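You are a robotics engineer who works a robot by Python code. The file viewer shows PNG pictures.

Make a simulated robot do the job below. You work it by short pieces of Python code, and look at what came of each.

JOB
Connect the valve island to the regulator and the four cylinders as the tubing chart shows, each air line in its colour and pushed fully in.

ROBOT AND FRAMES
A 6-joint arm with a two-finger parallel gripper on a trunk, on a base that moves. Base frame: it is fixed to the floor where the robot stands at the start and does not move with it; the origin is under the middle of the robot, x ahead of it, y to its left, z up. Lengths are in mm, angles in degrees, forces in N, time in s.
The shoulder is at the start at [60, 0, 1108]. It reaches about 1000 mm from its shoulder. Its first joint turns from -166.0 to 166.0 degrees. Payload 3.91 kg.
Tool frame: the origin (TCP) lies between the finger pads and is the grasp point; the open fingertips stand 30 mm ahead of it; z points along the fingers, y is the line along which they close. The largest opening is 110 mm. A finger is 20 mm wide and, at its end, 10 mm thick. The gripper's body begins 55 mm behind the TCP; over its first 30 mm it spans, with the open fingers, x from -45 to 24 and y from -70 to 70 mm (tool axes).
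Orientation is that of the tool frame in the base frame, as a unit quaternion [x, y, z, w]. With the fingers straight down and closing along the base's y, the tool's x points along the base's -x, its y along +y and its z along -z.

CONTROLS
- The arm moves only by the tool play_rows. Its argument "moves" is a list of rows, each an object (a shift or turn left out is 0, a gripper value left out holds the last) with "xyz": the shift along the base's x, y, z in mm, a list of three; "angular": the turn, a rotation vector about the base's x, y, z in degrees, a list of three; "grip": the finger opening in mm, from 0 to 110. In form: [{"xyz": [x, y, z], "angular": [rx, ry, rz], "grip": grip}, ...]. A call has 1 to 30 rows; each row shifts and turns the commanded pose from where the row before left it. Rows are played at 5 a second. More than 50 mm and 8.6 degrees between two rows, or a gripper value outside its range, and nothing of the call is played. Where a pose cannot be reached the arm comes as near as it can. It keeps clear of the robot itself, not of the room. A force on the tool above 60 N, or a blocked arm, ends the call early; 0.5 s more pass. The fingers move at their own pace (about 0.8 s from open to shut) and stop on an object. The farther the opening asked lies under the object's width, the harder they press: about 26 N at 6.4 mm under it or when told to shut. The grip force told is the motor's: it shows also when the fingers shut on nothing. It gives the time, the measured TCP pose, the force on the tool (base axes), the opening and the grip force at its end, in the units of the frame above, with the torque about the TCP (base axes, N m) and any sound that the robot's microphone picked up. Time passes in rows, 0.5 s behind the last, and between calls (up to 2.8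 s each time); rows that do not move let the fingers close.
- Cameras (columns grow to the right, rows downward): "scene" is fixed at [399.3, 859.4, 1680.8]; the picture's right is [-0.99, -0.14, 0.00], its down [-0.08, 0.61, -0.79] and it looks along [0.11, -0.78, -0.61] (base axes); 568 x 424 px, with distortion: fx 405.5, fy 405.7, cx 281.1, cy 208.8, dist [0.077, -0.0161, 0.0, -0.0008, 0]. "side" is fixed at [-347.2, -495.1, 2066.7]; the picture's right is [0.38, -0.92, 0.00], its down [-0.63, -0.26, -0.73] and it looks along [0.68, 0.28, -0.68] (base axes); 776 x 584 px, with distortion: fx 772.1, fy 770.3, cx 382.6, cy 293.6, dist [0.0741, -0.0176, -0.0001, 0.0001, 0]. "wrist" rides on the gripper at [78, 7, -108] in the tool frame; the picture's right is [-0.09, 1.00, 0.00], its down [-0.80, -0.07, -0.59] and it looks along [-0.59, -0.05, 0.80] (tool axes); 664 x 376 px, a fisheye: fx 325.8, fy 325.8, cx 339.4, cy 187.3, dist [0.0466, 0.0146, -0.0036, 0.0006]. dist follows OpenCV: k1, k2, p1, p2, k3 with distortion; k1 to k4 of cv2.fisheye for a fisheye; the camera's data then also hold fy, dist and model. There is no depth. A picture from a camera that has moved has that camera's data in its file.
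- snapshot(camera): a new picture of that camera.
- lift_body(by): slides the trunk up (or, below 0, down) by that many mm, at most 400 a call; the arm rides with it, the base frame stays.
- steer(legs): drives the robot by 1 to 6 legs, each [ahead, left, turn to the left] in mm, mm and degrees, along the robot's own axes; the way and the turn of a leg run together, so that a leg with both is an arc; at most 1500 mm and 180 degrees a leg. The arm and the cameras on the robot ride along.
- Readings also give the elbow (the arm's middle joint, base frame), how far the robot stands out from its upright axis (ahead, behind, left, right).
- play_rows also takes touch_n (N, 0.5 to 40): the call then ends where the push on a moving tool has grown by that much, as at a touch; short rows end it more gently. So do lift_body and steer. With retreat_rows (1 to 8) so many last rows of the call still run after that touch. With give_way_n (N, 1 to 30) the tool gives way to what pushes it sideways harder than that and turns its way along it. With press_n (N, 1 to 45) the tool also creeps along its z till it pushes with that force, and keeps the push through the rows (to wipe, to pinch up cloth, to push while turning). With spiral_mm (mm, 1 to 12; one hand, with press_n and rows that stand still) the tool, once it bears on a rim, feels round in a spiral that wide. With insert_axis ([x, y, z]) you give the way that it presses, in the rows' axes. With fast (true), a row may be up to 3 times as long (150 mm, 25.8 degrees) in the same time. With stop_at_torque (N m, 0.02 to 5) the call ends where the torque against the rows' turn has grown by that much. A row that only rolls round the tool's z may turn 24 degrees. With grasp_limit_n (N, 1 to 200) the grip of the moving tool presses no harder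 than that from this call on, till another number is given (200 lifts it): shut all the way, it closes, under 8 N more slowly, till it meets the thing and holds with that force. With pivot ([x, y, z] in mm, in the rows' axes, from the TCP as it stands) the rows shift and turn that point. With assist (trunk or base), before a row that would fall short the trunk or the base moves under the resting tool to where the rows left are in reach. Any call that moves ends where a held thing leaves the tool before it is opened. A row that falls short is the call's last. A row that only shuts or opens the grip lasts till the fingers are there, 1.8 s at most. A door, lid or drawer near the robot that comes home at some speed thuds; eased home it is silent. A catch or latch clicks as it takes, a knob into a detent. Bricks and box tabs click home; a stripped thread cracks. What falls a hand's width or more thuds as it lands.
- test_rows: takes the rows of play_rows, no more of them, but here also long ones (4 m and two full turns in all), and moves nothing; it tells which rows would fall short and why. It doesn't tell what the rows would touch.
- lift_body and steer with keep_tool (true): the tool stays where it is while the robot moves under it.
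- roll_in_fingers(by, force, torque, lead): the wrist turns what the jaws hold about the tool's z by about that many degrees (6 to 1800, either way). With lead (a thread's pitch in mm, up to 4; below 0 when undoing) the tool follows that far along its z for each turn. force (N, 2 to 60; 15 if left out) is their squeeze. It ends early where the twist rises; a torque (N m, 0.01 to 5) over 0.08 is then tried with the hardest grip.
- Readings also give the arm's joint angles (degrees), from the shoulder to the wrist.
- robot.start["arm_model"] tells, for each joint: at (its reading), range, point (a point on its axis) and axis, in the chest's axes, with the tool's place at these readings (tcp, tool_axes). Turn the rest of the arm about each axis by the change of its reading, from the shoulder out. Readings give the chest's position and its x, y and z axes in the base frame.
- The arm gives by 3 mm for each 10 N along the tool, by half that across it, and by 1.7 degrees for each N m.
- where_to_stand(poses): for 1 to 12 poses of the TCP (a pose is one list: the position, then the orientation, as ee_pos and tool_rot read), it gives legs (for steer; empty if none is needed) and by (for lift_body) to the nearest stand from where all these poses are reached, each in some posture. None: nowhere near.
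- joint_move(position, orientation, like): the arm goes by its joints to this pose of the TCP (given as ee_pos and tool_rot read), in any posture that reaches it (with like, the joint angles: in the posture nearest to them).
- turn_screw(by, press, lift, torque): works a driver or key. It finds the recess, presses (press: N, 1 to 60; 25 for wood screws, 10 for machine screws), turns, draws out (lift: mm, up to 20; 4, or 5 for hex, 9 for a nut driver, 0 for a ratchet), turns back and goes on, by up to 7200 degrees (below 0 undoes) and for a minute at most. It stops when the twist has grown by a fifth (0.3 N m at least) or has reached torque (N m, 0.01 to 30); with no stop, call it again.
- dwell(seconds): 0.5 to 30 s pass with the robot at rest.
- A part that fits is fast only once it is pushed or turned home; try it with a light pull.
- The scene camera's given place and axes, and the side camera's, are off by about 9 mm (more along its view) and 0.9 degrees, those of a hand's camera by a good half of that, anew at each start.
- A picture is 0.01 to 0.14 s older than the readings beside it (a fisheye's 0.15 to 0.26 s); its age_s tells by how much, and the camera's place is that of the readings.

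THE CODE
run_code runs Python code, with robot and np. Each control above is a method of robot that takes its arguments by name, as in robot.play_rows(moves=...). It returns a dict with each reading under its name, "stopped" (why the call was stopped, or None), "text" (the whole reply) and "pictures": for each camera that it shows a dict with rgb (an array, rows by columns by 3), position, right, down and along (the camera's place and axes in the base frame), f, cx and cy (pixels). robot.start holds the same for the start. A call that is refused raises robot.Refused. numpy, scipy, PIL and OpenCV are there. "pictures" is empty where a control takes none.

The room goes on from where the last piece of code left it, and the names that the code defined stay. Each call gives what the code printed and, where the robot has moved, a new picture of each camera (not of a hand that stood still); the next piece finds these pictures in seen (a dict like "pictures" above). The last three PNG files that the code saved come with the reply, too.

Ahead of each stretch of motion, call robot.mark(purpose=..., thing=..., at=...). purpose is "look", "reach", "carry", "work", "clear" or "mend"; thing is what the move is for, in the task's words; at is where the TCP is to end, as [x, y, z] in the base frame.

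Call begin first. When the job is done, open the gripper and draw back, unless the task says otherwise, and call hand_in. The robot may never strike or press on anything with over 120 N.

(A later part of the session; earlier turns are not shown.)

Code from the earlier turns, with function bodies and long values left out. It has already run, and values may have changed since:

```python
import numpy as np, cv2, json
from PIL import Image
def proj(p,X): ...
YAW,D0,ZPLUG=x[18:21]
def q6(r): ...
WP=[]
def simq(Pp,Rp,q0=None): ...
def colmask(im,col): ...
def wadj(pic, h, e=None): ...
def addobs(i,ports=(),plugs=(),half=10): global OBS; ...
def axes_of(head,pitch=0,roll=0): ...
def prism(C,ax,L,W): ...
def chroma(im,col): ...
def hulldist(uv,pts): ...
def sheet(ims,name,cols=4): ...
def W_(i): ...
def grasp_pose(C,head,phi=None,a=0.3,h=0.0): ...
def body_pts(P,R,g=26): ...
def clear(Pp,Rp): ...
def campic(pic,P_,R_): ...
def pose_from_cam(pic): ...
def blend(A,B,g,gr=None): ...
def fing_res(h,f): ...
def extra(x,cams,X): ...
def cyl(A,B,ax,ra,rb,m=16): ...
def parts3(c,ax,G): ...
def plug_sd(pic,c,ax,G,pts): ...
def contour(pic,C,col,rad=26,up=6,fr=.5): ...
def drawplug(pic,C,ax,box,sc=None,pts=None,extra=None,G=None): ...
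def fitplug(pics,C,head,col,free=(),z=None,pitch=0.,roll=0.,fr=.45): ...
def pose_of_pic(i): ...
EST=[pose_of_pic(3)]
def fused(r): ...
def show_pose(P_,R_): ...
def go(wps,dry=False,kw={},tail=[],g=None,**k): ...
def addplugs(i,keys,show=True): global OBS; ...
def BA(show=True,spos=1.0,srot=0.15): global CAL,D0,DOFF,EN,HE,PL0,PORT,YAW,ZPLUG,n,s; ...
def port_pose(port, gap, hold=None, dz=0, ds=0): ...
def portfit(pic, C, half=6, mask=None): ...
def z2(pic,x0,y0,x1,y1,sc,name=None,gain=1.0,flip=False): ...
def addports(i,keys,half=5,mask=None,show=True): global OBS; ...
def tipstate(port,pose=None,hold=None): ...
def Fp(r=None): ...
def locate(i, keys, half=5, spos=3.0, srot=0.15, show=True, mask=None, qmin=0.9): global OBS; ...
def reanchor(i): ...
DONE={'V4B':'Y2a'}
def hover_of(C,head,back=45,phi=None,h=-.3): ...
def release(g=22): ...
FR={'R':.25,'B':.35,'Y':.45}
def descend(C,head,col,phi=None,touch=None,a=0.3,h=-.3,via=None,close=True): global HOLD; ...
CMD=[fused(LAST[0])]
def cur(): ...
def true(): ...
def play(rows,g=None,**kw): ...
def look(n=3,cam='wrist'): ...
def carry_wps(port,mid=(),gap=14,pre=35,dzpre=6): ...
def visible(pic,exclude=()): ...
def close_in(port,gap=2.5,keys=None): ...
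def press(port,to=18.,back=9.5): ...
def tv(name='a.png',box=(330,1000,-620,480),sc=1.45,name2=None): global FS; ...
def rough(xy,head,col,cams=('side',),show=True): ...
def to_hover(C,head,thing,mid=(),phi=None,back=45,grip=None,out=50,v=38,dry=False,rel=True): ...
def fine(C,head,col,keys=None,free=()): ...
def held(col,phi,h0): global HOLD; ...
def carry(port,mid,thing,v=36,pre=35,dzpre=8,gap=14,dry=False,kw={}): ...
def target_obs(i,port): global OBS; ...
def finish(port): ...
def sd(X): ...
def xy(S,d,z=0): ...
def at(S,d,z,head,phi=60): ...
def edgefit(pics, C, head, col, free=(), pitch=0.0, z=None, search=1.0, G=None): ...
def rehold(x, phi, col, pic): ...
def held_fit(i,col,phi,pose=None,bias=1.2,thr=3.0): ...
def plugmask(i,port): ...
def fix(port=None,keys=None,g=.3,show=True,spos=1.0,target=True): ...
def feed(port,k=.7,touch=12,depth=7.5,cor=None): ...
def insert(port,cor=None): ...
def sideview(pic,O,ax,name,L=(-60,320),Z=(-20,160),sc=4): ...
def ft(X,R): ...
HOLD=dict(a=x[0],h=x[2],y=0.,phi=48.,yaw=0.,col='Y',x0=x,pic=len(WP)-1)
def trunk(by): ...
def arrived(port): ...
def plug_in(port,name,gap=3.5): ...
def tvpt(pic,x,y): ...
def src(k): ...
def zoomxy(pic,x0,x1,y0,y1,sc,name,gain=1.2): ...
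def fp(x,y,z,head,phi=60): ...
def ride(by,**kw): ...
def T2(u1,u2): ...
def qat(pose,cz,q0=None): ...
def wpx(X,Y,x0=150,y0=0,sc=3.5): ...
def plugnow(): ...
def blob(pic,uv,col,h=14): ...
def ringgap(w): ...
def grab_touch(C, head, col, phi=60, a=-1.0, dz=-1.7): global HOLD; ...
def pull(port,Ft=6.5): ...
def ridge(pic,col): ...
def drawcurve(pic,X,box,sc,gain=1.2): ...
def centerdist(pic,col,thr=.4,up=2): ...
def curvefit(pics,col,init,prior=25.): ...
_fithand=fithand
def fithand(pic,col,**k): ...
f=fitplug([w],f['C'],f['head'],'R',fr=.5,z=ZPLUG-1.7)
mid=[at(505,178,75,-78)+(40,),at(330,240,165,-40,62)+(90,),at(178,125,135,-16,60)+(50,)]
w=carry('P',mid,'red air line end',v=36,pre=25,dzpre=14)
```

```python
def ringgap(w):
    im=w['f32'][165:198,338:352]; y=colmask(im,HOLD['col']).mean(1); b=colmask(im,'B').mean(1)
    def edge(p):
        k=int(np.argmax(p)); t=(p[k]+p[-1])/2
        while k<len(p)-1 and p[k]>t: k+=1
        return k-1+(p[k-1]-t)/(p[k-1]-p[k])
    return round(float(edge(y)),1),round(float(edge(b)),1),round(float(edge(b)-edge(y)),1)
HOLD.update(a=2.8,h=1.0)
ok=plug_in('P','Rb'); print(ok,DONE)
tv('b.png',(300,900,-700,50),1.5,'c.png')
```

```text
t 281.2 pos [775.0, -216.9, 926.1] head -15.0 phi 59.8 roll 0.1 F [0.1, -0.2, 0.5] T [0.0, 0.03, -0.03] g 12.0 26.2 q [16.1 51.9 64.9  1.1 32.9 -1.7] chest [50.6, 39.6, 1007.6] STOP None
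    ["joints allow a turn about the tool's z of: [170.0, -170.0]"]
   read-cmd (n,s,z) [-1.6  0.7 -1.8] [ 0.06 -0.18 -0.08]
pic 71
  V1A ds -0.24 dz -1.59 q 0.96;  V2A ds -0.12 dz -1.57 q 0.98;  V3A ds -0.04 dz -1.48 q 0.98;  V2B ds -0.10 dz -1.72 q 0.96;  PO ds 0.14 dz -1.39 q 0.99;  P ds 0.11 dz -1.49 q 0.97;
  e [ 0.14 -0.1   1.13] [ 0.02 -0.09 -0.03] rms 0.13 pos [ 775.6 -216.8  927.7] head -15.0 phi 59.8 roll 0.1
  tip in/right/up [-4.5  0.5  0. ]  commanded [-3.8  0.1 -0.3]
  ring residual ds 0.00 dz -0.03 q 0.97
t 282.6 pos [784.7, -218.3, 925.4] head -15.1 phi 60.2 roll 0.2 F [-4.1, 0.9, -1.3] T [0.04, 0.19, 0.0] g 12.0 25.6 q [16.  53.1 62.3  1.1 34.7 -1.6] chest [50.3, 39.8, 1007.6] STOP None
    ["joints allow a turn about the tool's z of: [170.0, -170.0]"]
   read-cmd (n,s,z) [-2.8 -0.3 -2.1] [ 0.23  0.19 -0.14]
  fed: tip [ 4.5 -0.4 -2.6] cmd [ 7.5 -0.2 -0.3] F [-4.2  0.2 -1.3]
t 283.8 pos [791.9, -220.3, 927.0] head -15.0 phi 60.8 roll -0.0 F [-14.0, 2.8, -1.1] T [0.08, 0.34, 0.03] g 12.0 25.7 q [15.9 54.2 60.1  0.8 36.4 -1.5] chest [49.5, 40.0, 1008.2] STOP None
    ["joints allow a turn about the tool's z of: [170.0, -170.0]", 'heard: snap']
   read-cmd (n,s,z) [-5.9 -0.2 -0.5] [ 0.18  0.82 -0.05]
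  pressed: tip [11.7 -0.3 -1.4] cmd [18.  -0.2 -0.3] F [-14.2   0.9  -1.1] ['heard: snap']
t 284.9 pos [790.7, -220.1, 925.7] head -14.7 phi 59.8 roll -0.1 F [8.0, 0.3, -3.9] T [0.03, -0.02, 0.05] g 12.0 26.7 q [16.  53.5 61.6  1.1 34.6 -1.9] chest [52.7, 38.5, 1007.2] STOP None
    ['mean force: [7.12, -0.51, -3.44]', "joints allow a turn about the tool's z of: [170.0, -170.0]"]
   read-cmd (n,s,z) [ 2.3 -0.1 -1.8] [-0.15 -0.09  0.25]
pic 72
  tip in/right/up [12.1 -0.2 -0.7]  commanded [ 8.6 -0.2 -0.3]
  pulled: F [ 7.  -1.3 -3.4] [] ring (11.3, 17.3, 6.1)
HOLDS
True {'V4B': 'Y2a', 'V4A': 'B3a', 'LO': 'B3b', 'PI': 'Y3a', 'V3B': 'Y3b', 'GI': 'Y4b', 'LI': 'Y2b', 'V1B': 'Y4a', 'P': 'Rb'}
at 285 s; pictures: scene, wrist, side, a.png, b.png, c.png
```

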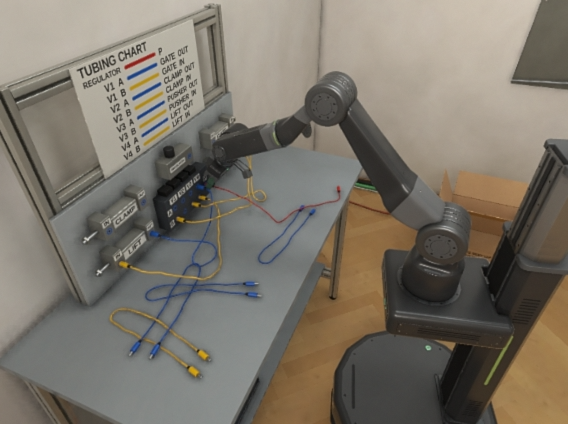

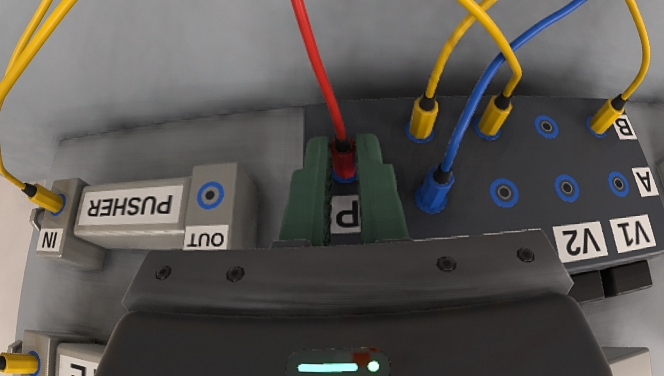

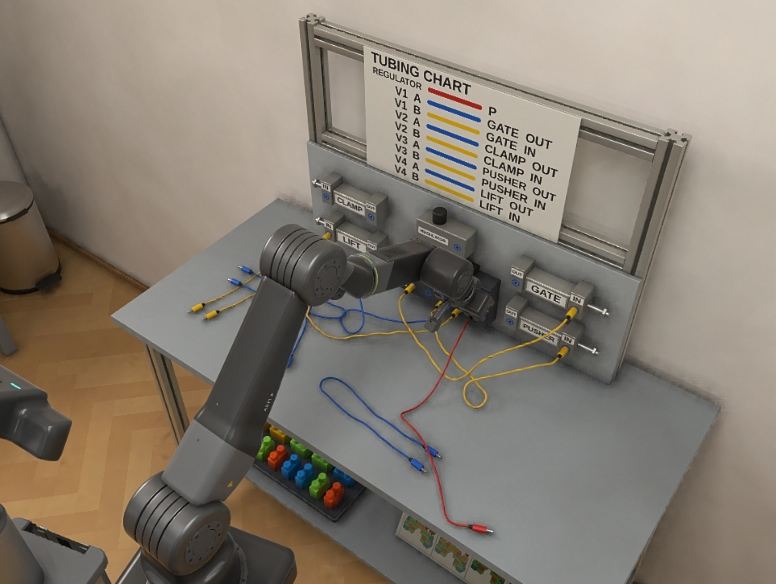

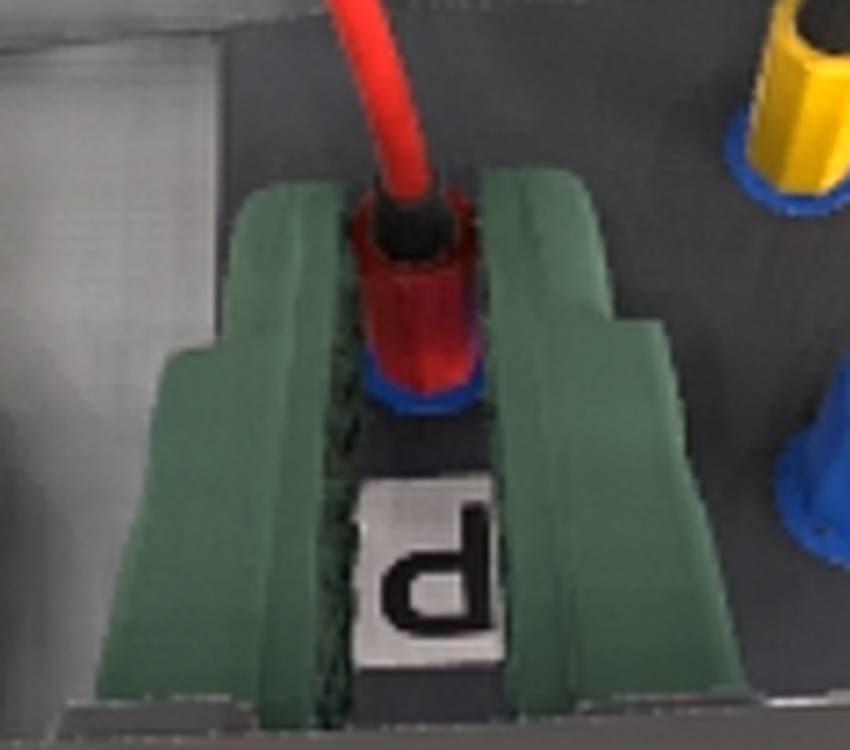

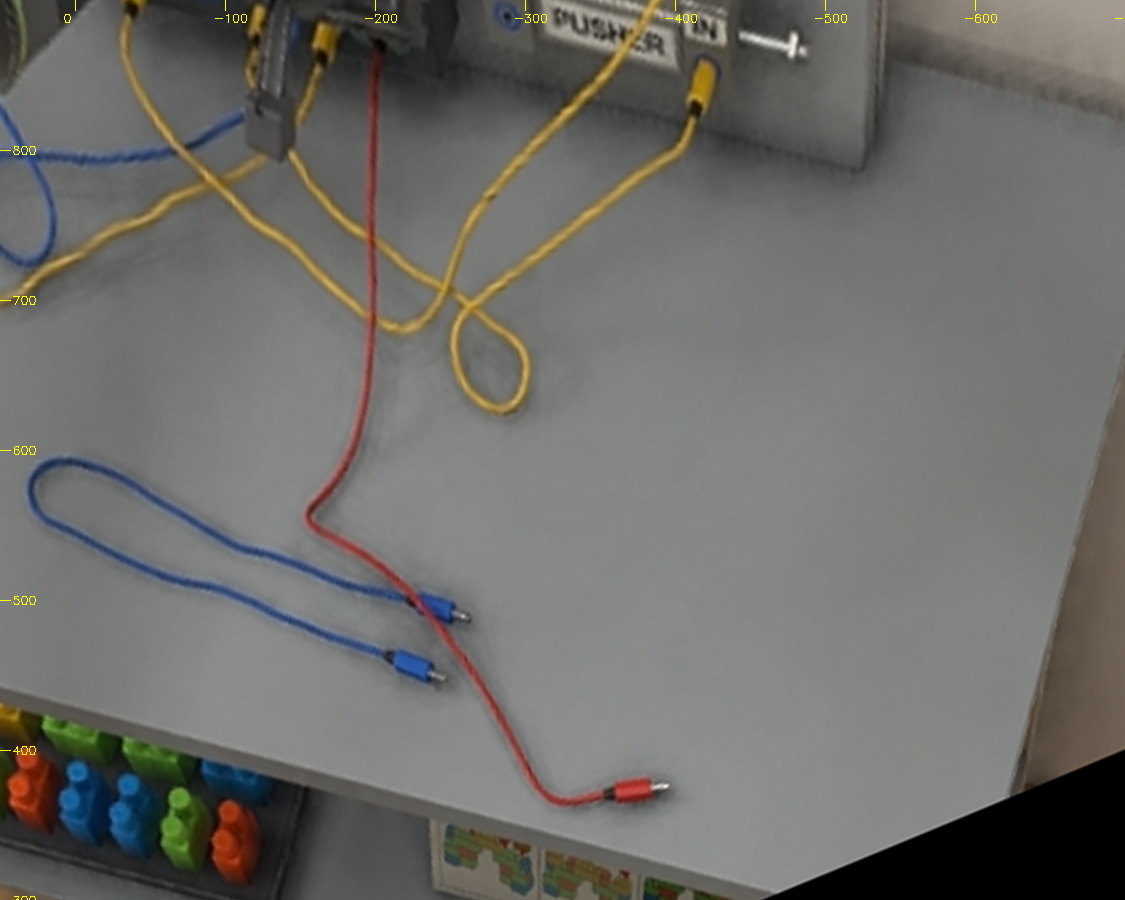

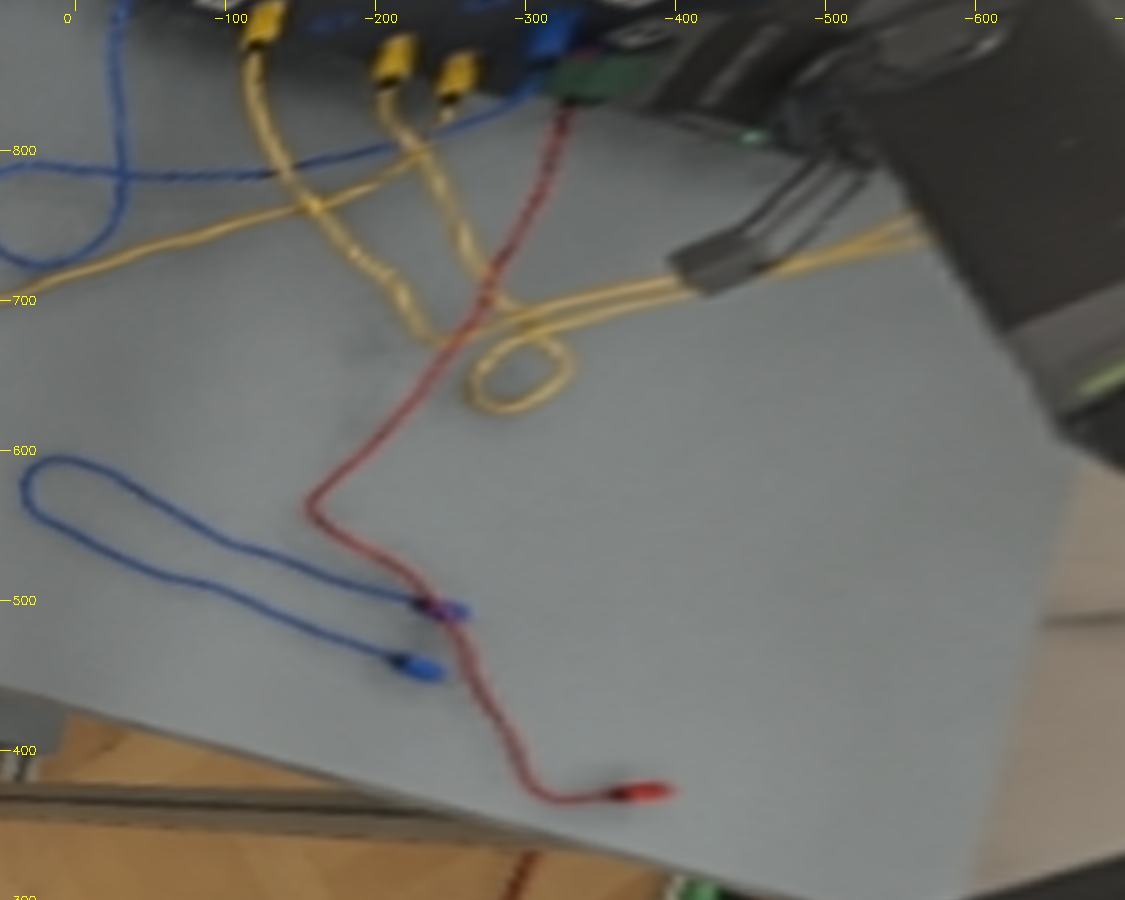

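```python
f=rough((452,-228),-110,'B'); C=f['C']; hd=f['head']; sheet(f['ims'],'b.png')
mid=[at(195,200,160,-60,68)+(70,)]
to_hover(C,hd,'x',mid=mid,phi=60,dry=True,v=38)
print(qat(grasp_pose(C,hd,60),1008,np.array([17,45,109,-50,38,141.])))
```

```text
rough [ 453.9 -225.6  828.6] -112.2 0.25
16 rows; q min [ 10.  31.  62. -42.  35.  -1.   0.] max [ 16.  53. 110.   1.  51. 133.   0.] end [ 12.  38. 110. -42.  47. 133.   0.] dq [ 1.  4.  5.  6.  2. 12.  0.] clear of face plane 10, lowest 39.7 over table
(array([ 16.,  43., 111., -49.,  41., 139.]), 0.0)
at 285 s; pictures: b.png
```

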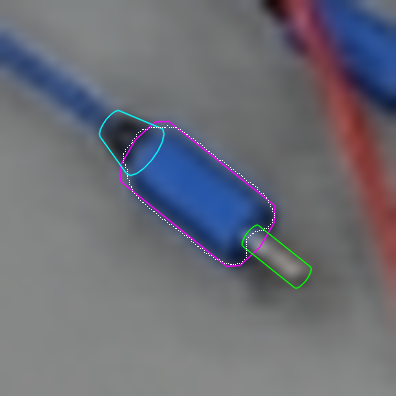

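```python
w=to_hover(C,hd,'blue air line end for V3 A',mid=mid,phi=60,v=38,grip=20)
f=fine(C,hd,'B')
w=W_(len(WP)-1); f=fitplug([w],f['C'],f['head'],'B',fr=FR['B'],z=ZPLUG-2); print(f['x'])
def footprint(w,C,head,g=20,phi=60,a=-.5,name='b.png',box=(240,30,450,200),sc=6):
    Pg,Rg=grasp_pose(C,head,phi,a=a,h=-1); im=z2(w,*box,sc,None,1.2).copy()
    for sg in (1,-1):
        for zt,colr in ((30,(255,0,255)),(18,(0,255,255))):
            pp=Pg+np.array([[x,sg*y,zt] for x,y in((-10,g/2),(10,g/2),(10,g/2+10),(-10,g/2+10))])@Rg.T
            cv2.polylines(im,[((proj(w,pp)-box[:2]+.5)*sc).astype(np.int32)],True,colr,1)
    Image.fromarray(im).save(name)
footprint(w,f['C'],f['head'])
```

```text
16 rows; q min [ 10.  31.  62. -42.  35.  -1.   0.] max [ 16.  53. 110.   1.  51. 133.   0.] end [ 12.  38. 110. -42.  47. 133.   0.] dq [ 1.  4.  5.  6.  2. 12.  0.] clear of face plane 10, lowest 39.7 over table
released 21.6 [ 0.3 -0.1 -0. ]
t 290.7 pos [468.0, -191.3, 892.7] head -112.0 phi 60.3 roll -0.1 F [-0.3, 0.4, -0.2] T [0.02, 0.0, 0.01] g 19.6 0.1 q [ 12.6  38.3 109.1 -42.3  46.7 133. ] chest [50.5, 38.9, 1007.2] STOP None
    ["joints allow a turn about the tool's z of: [40.0, -300.0]"]
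   read-cmd (n,s,z) [ 0.   0.1 -0.6] [ 0.26 -0.05  0.16]
pic 73
fine [ 456.2 -220.9 -112.3] rms 0.26 moved [2.3 4.7 0. ]
[ 455.07333241 -223.52472919 -112.34765264]
at 291 s; pictures: scene, wrist, side, a.png, b.png
```

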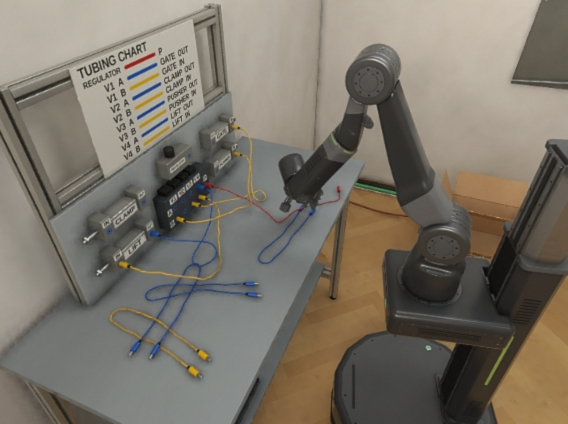

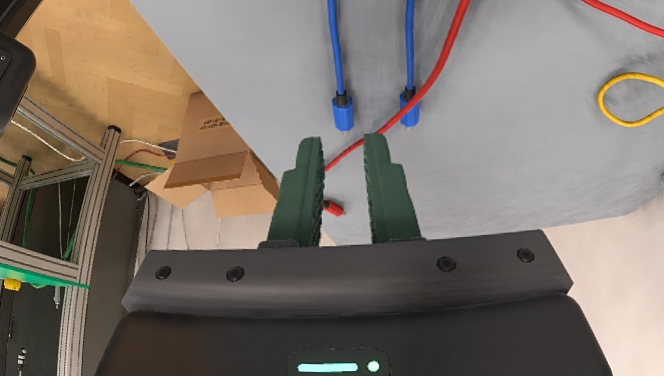

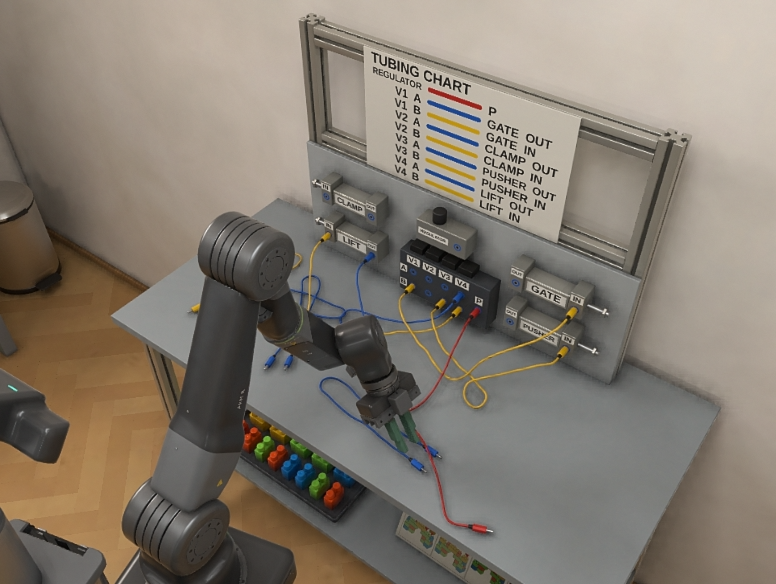

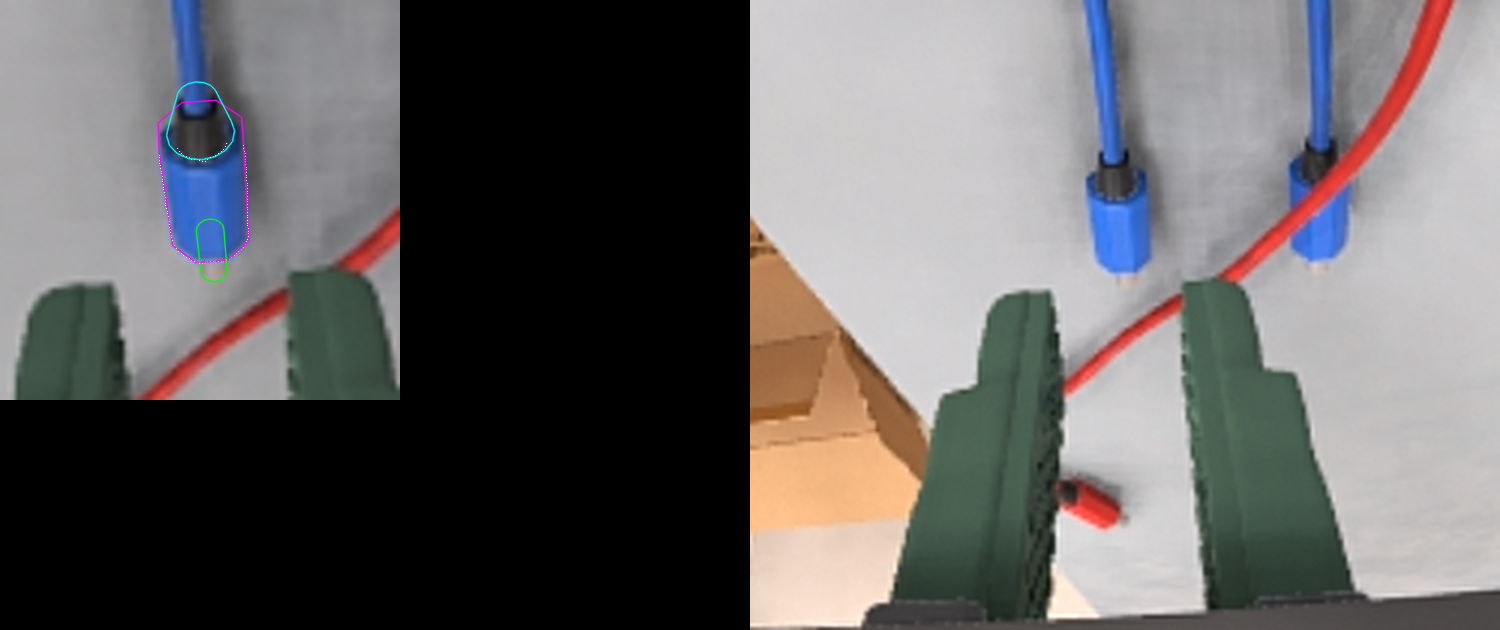

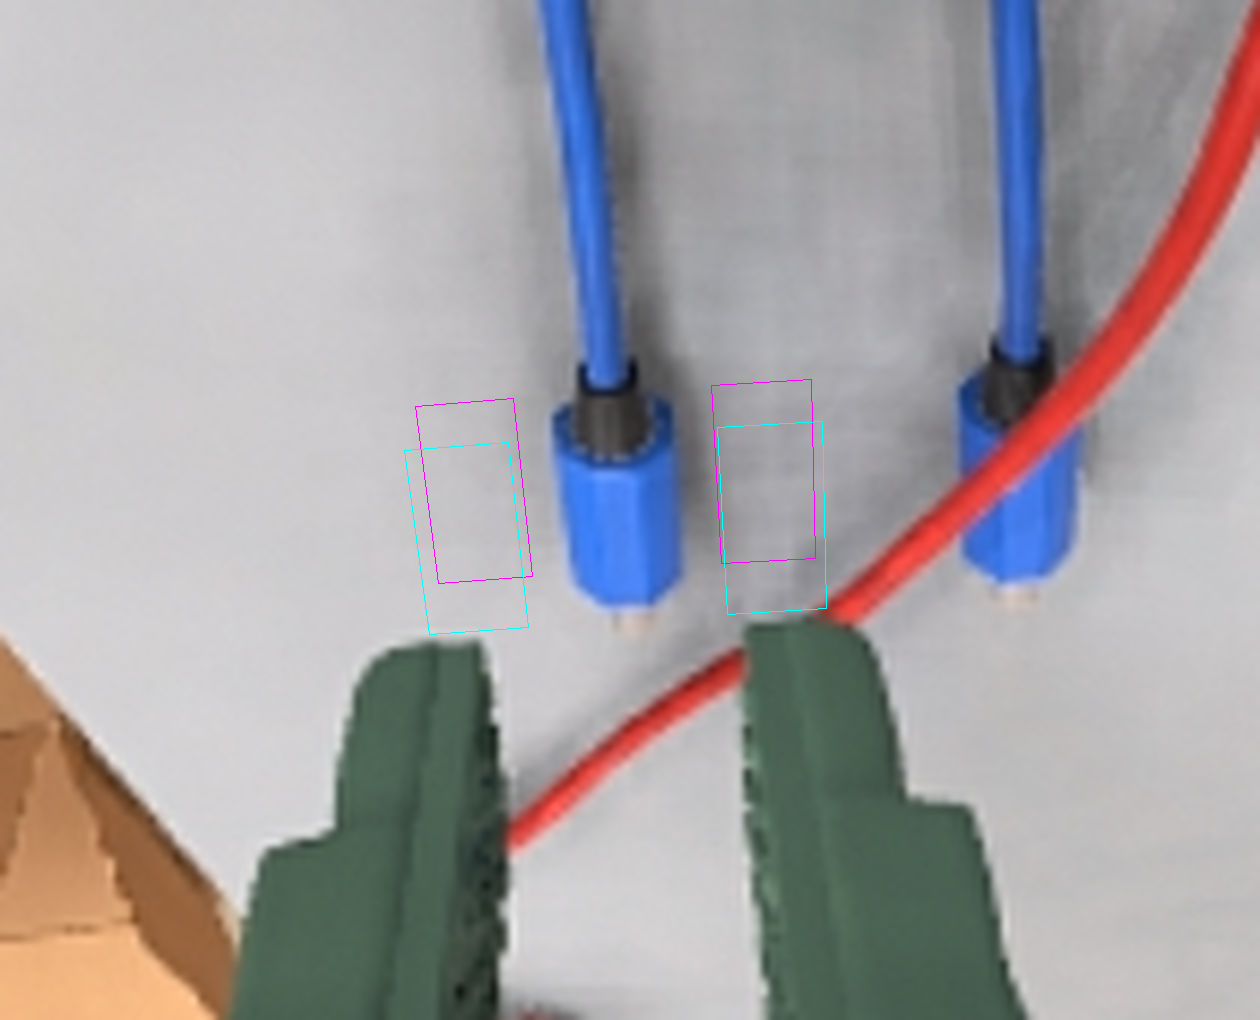

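```python
r=grab_touch(f['C'],f['head'],'B',a=-0.3)
mid=[at(252,352,75,-108)+(40,),at(150,250,160,-55,64)+(80,),at(88,120,150,-17,60)+(50,)]
print(sd(f['C']))
carry('V3A',mid,'blue air line end',dry=True,v=34,pre=22,dzpre=16)
```

```text
t 292.1 pos [459.5, -209.9, 852.1] head -112.0 phi 60.3 roll -0.1 F [0.1, -0.4, 0.0] T [-0.01, -0.02, -0.01] g 19.6 0.1 q [ 16.   43.3 110.6 -49.   40.9 138. ] chest [50.5, 38.8, 1007.2] STOP None
    ["joints allow a turn about the tool's z of: [30.0, -310.0]"]
   read-cmd (n,s,z) [-1.2  0.9 -1.5] [ 0.28 -0.03  0.4 ]
t 293.4 pos [460.6, -209.7, 851.4] head -111.9 phi 60.1 roll -0.0 F [-1.3, -0.2, 2.8] T [-0.04, 0.0, -0.04] g 19.5 0.1 q [ 15.9  43.6 110.7 -49.4  40.7 138.7] chest [50.3, 38.8, 1007.2] STOP stopped in row 4: the force on the tool changed by as much as was asked; the commanded pose now lies on the row's line, as far along as the tool got
    ["joints allow a turn about the tool's z of: [30.0, -310.0]", "stopped in row 4: the force on the tool changed by as much as was asked; the commanded pose now lies on the row's line, as far along as the tool got"]
   read-cmd (n,s,z) [-0.1  0.3 -0. ] [0.1  0.   0.37]
touch at -3.3 [-1.2  0.5  2.8] True
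t 294.2 pos [460.5, -210.2, 851.7] head -112.1 phi 60.2 roll -0.1 F [-0.2, 0.1, -0.4] T [0.02, 0.04, 0.02] g 11.8 25.8 q [ 16.   43.6 110.7 -49.3  40.8 138.4] chest [50.5, 38.8, 1007.2] STOP None
    ['mean force: [-0.37, -0.18, 0.72]', "joints allow a turn about the tool's z of: [30.0, -310.0]"]
   read-cmd (n,s,z) [-0.   0.8  0.3] [0.17 0.05 0.26]
pic 74
in hand: a 1.09 y -0.30 h 1.05 yaw 0.1 pitch 2.4  rms 0.39 n 146
[259. 354.]
18 rows; q min [  6.  26.  68. -49.  33.  12.   0.] max [ 16.  49. 111.  -7.  47. 139.   0.] end [ 8. 49. 68. -7. 33. 12.  0.] dq [ 2.  4.  5.  6.  3. 12.  0.] clear of face plane 30, lowest -2.2 over table
at 294 s; pictures: scene, wrist, side, a.png
```

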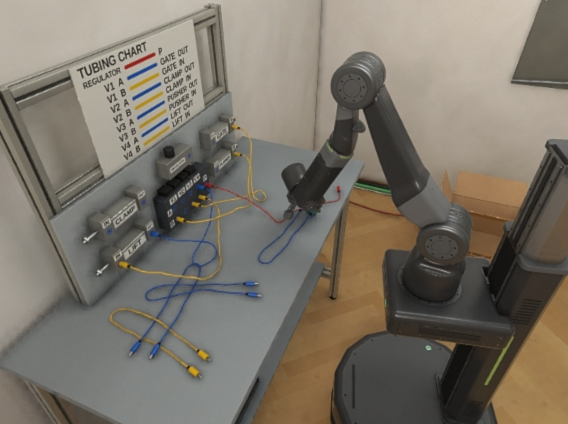

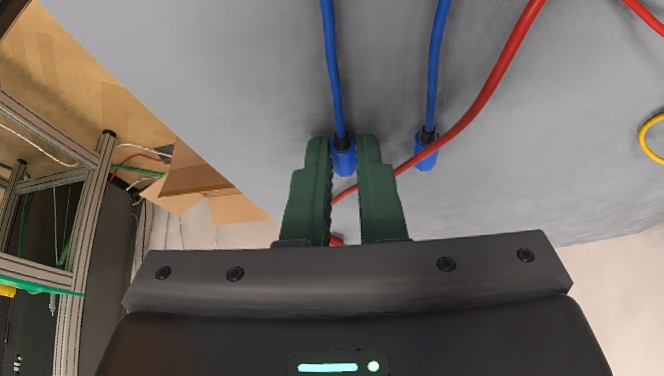

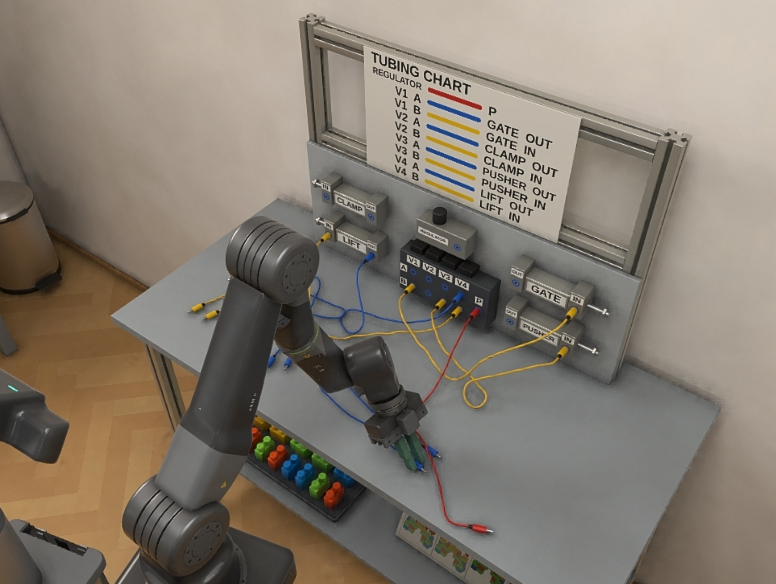

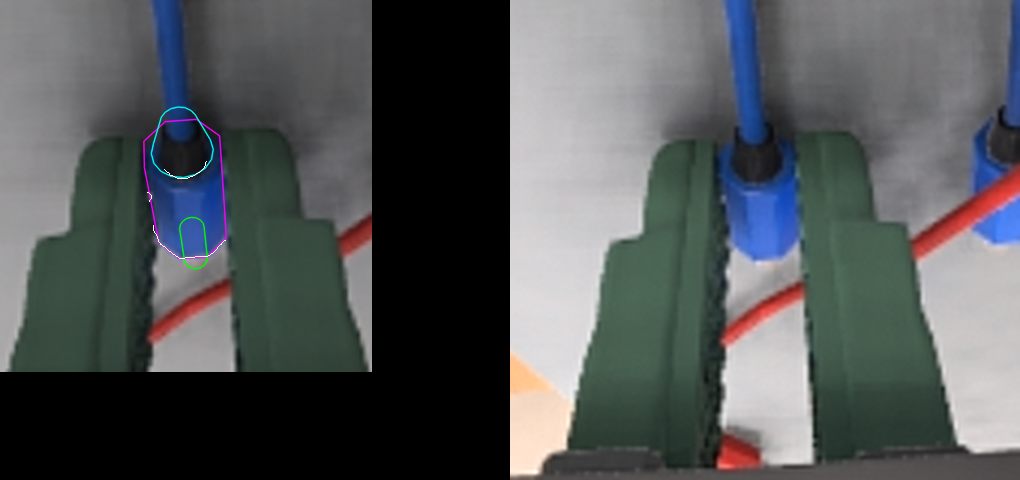

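```python
w=carry('V3A',mid,'blue air line end',v=34,pre=22,dzpre=16)
tv('b.png',(300,900,-500,300),1.2)
```

```text
18 rows; q min [  6.  26.  68. -49.  33.  12.   0.] max [ 16.  49. 111.  -7.  47. 139.   0.] end [ 8. 49. 68. -7. 33. 12.  0.] dq [ 2.  4.  5.  6.  3. 12.  0.] clear of face plane 30, lowest -2.2 over table
t 298.2 pos [790.3, -128.6, 948.8] head -15.2 phi 59.6 roll 0.1 F [0.0, 0.0, -0.5] T [0.0, -0.01, 0.0] g 11.8 26.0 q [ 7.6 48.9 68.  -6.9 33.1 12.5] chest [51.5, 38.9, 1007.9] STOP None
    ["joints allow a turn about the tool's z of: [160.0, -180.0]"]
   read-cmd (n,s,z) [-0.7 -2.6  1. ] [-0.02 -0.4  -0.32]
pic 75
in hand: a 1.83 y -0.21 h 1.11 yaw -0.7 pitch 3.1  rms 1.03 n 150
  CO ds -1.06 dz -1.94 q 0.99;  V1A ds -0.60 dz -1.92 q 0.98;  PO ds -1.45 dz -1.71 q 0.98;  V3A ds -0.64 dz -1.81 q 0.96;
  e [-0.27  0.16  1.89] [-0.01 -0.02 -0.16] rms 0.31 pos [ 789.9 -129.6  950.5] head -15.3 phi 59.7 roll 0.1
  tip in/right/up [-14.7  -1.3   3. ]  commanded [-14.3  -0.7   1.1]
  ring residual ds 0.06 dz 0.05 q 0.96
at 298 s; pictures: scene, wrist, side, a.png, b.png
```

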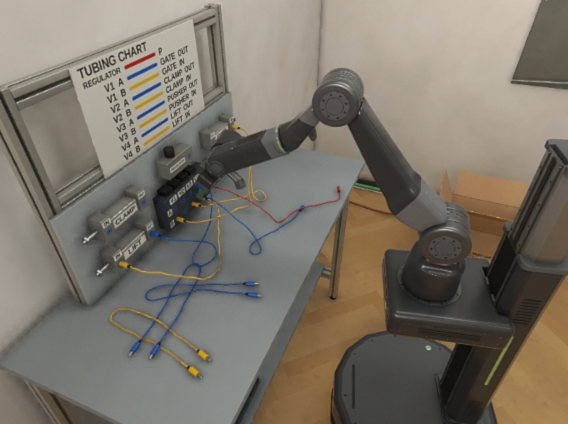

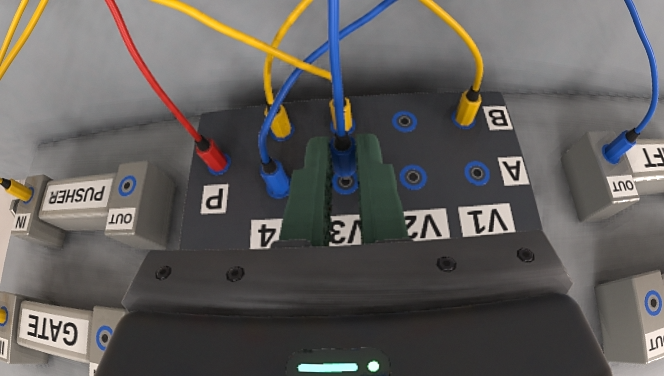

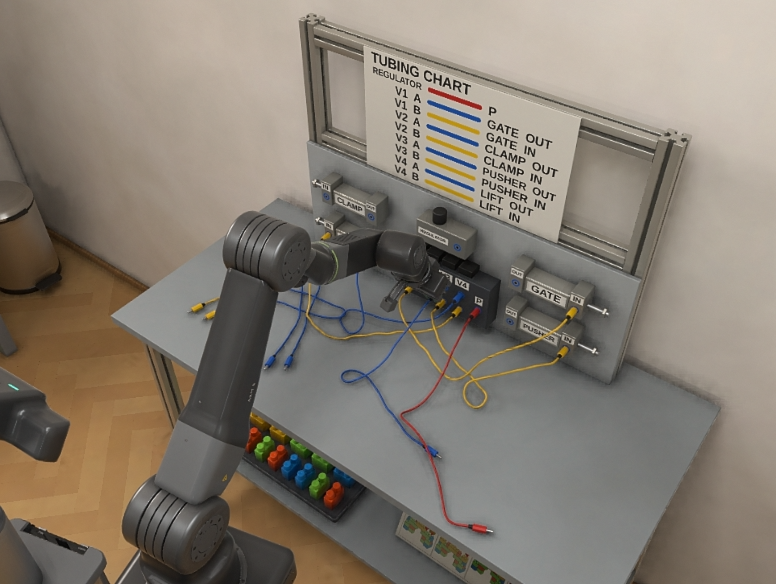

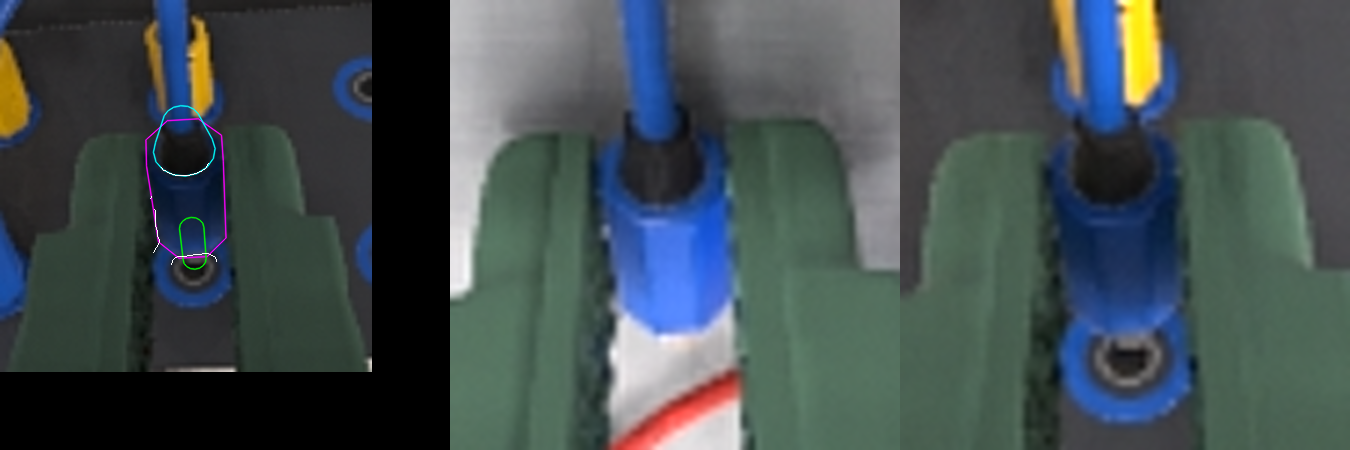

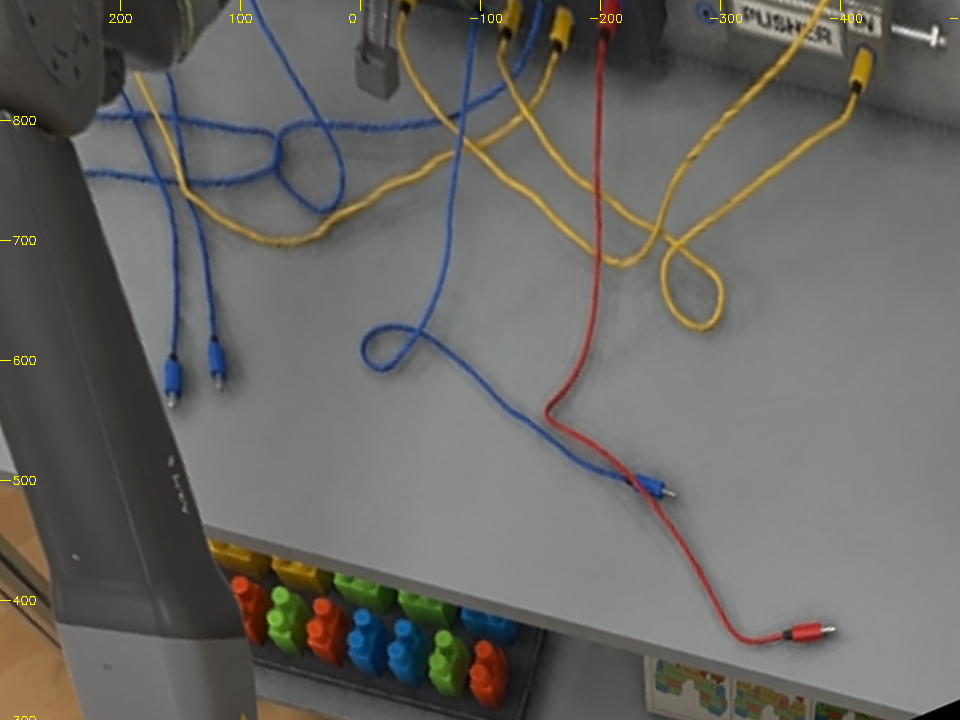

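```python
CMD[0]=blend(CMD[0],EST[0],.25)
ok=plug_in('V3A','B4n'); print(ok,DONE)
```

```text
t 299.4 pos [802.6, -134.8, 946.9] head -14.6 phi 60.2 roll -0.0 F [-0.1, -0.8, -0.5] T [-0.02, 0.0, 0.01] g 11.8 26.1 q [ 8.1 50.5 64.9 -5.9 35.1 10.7] chest [51.6, 38.8, 1007.9] STOP None
    ["joints allow a turn about the tool's z of: [160.0, -180.0]"]
   read-cmd (n,s,z) [ 2.3  0.2 -0.9] [0.02 0.22 0.27]
pic 76
  V1A ds -0.86 dz -0.48 q 0.98;  V2A ds -0.92 dz -0.50 q 0.97;  PO ds -1.72 dz -0.55 q 0.98;  V3A ds -1.01 dz -0.50 q 0.97;
  e [-0.46  0.68  0.64] [-0.07 -0.01 -0.08] rms 0.09 pos [ 801.5 -135.4  947.8] head -14.8 phi 60.1 roll -0.1
  tip in/right/up [-2.2  1.  -0.1]  commanded [-3.1  0.  -0.2]
  ring residual ds 0.02 dz 0.03 q 0.97
t 300.6 pos [809.3, -136.1, 947.1] head -14.8 phi 60.7 roll -0.1 F [-6.3, 2.4, 0.1] T [0.02, 0.16, 0.01] g 11.8 25.9 q [ 8.1 51.7 62.4 -5.6 36.8 10.3] chest [50.7, 40.1, 1008.6] STOP None
    ["joints allow a turn about the tool's z of: [160.0, -180.0]"]
   read-cmd (n,s,z) [-2.   0.4 -0.6] [0.11 0.61 0.09]
  fed: tip [ 5.3 -0.3 -1.1] cmd [ 7.5 -0.7 -0.1] F [-6.7 -0.7  0.1]
t 301.7 pos [814.8, -136.8, 948.6] head -14.8 phi 61.1 roll -0.1 F [-15.1, 4.4, 0.7] T [0.03, 0.32, -0.02] g 11.8 26.2 q [ 8.1 52.7 60.4 -5.3 38.4 10. ] chest [48.3, 40.2, 1007.8] STOP None
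    ["joints allow a turn about the tool's z of: [160.0, -180.0]", 'heard: snap']
   read-cmd (n,s,z) [-7.  -0.3  0.9] [0.17 1.08 0.09]
  pressed: tip [10.6 -1.   0. ] cmd [18.  -0.7 -0.1] F [-15.7  -0.4   0.7] ['heard: snap']
t 302.8 pos [814.5, -136.5, 947.1] head -14.7 phi 59.9 roll 0.0 F [8.1, -1.1, -1.4] T [-0.02, -0.13, 0.04] g 11.8 25.9 q [ 8.1 51.8 62.4 -5.6 35.8 10.3] chest [52.6, 38.9, 1008.6] STOP None
    ['mean force: [6.42, -0.9, -1.52]', "joints allow a turn about the tool's z of: [160.0, -180.0]"]
   read-cmd (n,s,z) [ 2.7 -0.5 -0.6] [ 0.   -0.19  0.1 ]
pic 77
  tip in/right/up [11.9 -0.2 -0.3]  commanded [ 7.9 -0.7 -0.1]
  pulled: F [ 6.4 -0.8 -1.5] [] ring 
HOLDS
True {'V4B': 'Y2a', 'V4A': 'B3a', 'LO': 'B3b', 'PI': 'Y3a', 'V3B': 'Y3b', 'GI': 'Y4b', 'LI': 'Y2b', 'V1B': 'Y4a', 'P': 'Rb', 'V3A': 'B4n'}
at 303 s; pictures: scene, wrist, side, a.png
```

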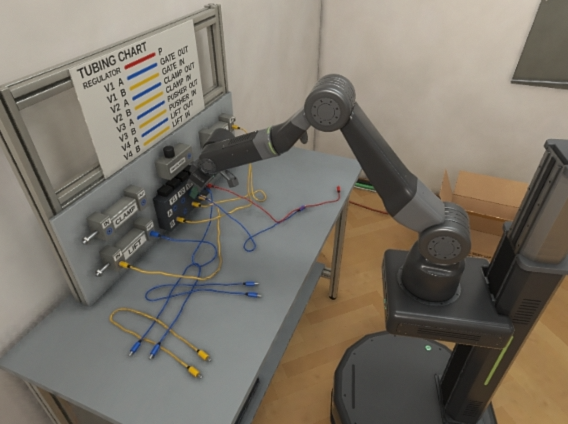

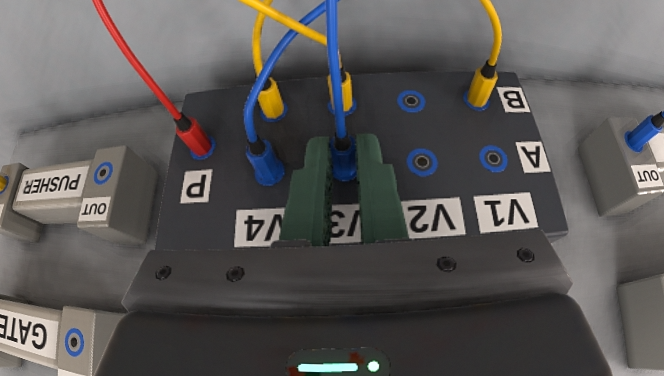

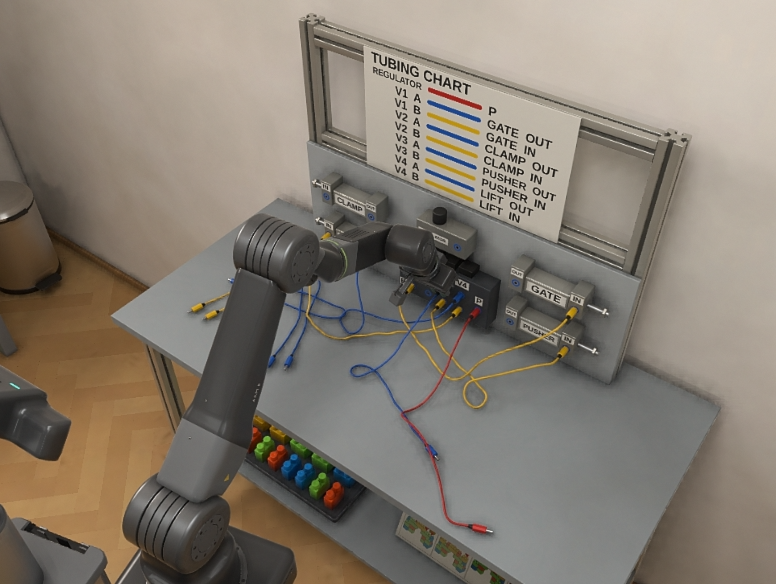

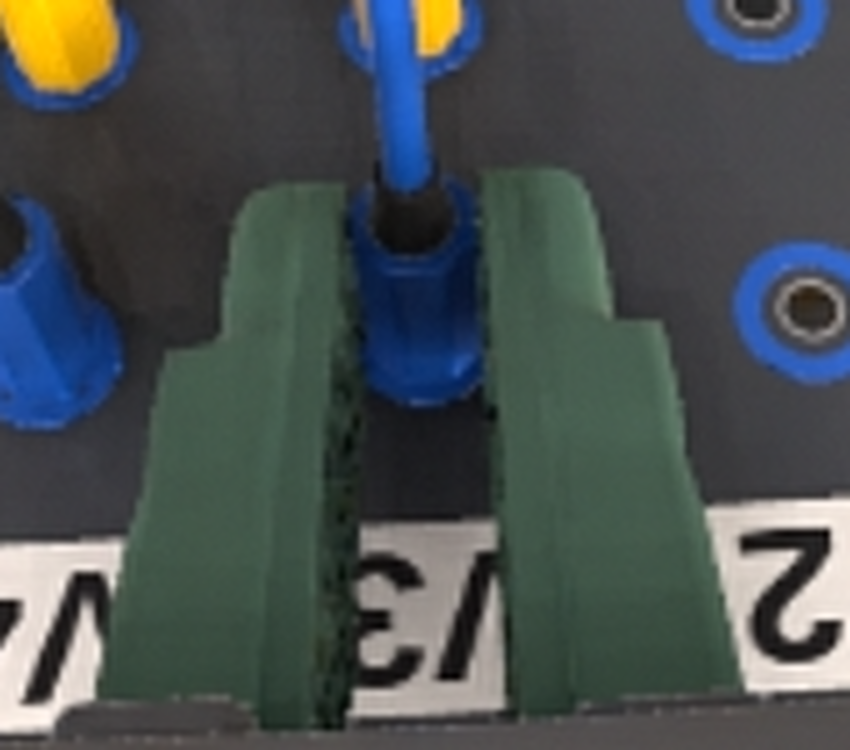

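```python
tv('a.png',(450,980,-150,520),1.6,'b.png')
ENDS={}
for nm,xy_,hd,col in [('Y1r',(662,345),157,'Y'),('Y1l',(668,390),157,'Y'),('B2r',(596,118),186,'B'),('B2l',(583,155),180,'B'),('B1a',(828,350),80,'B'),('B1b',(779,350),88,'B')]:
    try:
        f=rough(xy_,hd,col,cams=('scene',)); ENDS[nm]=f
    except Exception as e: print(nm,e); continue
    for cz in (1008,1060,1110):
        out=[]
        for back in (75,45,0):
            out.append(qat(hover_of(f['C'],f['head'],back,60),cz,np.array([-15,60,50,10,90,-140.])))
        print('   ',cz,[(o[0].tolist(),o[1]) for o in out])
```

```text
rough [661.5 346.6 828.6] 151.2 0.42
    1008 [([-24.0, 67.0, 31.0, 24.0, 100.0, -127.0], 0.0), ([-25.0, 67.0, 35.0, 24.0, 96.0, -128.0], 0.0), ([-26.0, 68.0, 41.0, 24.0, 90.0, -129.0], 0.0)]
    1060 [([-24.0, 70.0, 33.0, 23.0, 96.0, -129.0], 0.0), ([-25.0, 71.0, 36.0, 24.0, 92.0, -130.0], 0.0), ([-26.0, 72.0, 40.0, 24.0, 86.0, -131.0], 0.0)]
    1110 [([-24.0, 74.0, 33.0, 23.0, 92.0, -131.0], 0.0), ([-25.0, 75.0, 36.0, 24.0, 88.0, -131.0], 0.0), ([-26.0, 77.0, 39.0, 24.0, 83.0, -132.0], 0.0)]
rough [670.1 388.6 828.6] 152.3 0.46
    1008 [([-26.0, 71.0, 22.0, 25.0, 104.0, -123.0], 0.0), ([-27.0, 71.0, 27.0, 25.0, 100.0, -124.0], 0.0), ([-29.0, 71.0, 32.0, 25.0, 94.0, -126.0], 0.0)]
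    1060 [([-26.0, 74.0, 24.0, 24.0, 100.0, -125.0], 0.0), ([-27.0, 75.0, 28.0, 24.0, 96.0, -126.0], 0.0), ([-29.0, 76.0, 32.0, 25.0, 90.0, -127.0], 0.0)]
    1110 [([-26.0, 78.0, 24.0, 24.0, 96.0, -127.0], 0.0), ([-27.0, 79.0, 27.0, 24.0, 92.0, -128.0], 0.0), ([-29.0, 80.0, 31.0, 25.0, 87.0, -129.0], 0.0)]
rough [598.4 120.6 828.6] 182.8 0.5
    1008 [([-14.0, 57.0, 56.0, 5.0, 97.0, -170.0], 0.0), ([-14.0, 57.0, 60.0, 6.0, 93.0, -170.0], 0.0), ([-14.0, 58.0, 66.0, 6.0, 86.0, -170.0], 0.0)]
    1060 [([-14.0, 61.0, 57.0, 5.0, 92.0, -170.0], 0.0), ([-14.0, 61.0, 61.0, 6.0, 87.0, -170.0], 0.0), ([-14.0, 63.0, 66.0, 6.0, 81.0, -171.0], 0.0)]
    1110 [([-14.0, 65.0, 57.0, 5.0, 87.0, -171.0], 0.0), ([-14.0, 66.0, 60.0, 6.0, 83.0, -171.0], 0.0), ([-14.0, 68.0, 65.0, 6.0, 77.0, -171.0], 0.0)]
rough [583.8 156.7 828.6] 176.4 0.5
    1008 [([-16.0, 55.0, 58.0, 10.0, 95.0, -162.0], 0.0), ([-16.0, 56.0, 62.0, 10.0, 91.0, -163.0], 0.0), ([-17.0, 57.0, 67.0, 10.0, 84.0, -163.0], 0.0)]
    1060 [([-16.0, 59.0, 59.0, 9.0, 90.0, -163.0], 0.0), ([-16.0, 60.0, 63.0, 10.0, 86.0, -163.0], 0.0), ([-17.0, 62.0, 67.0, 10.0, 79.0, -164.0], 0.0)]
    1110 [([-16.0, 64.0, 59.0, 10.0, 86.0, -164.0], 0.0), ([-16.0, 65.0, 62.0, 10.0, 81.0, -164.0], 0.0), ([-17.0, 67.0, 66.0, 10.0, 75.0, -165.0], 0.0)]
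rough [823.4 347.7 828.6] 79.0 0.31
    1008 [([-18.0, 63.0, 38.0, 29.0, 66.0, -70.0], 0.0), ([-19.0, 66.0, 37.0, 29.0, 64.0, -70.0], 0.0), ([-20.0, 70.0, 35.0, 29.0, 62.0, -69.0], 0.0)]
    1060 [([-18.0, 67.0, 40.0, 30.0, 62.0, -73.0], 0.0), ([-19.0, 69.0, 38.0, 30.0, 60.0, -72.0], 0.0), ([-20.0, 74.0, 35.0, 30.0, 58.0, -72.0], 0.0)]
    1110 [([-18.0, 71.0, 40.0, 31.0, 58.0, -75.0], 0.0), ([-19.0, 74.0, 38.0, 31.0, 57.0, -75.0], 0.0), ([-20.0, 79.0, 33.0, 31.0, 56.0, -74.0], 0.0)]
rough [775.1 348.5 828.6] 83.9 0.4
    1008 [([-19.0, 58.0, 48.0, 30.0, 64.0, -77.0], 0.0), ([-20.0, 61.0, 47.0, 31.0, 62.0, -77.0], 0.0), ([-21.0, 65.0, 45.0, 31.0, 59.0, -76.0], 0.0)]
    1060 [([-18.0, 62.0, 49.0, 32.0, 60.0, -79.0], 0.0), ([-20.0, 65.0, 48.0, 32.0, 58.0, -79.0], 0.0), ([-21.0, 69.0, 45.0, 33.0, 55.0, -79.0], 0.0)]
    1110 [([-18.0, 66.0, 49.0, 33.0, 56.0, -82.0], 0.0), ([-20.0, 69.0, 47.0, 34.0, 55.0, -82.0], 0.0), ([-21.0, 74.0, 44.0, 34.0, 52.0, -81.0], 0.0)]
at 303 s; pictures: a.png, b.png
```

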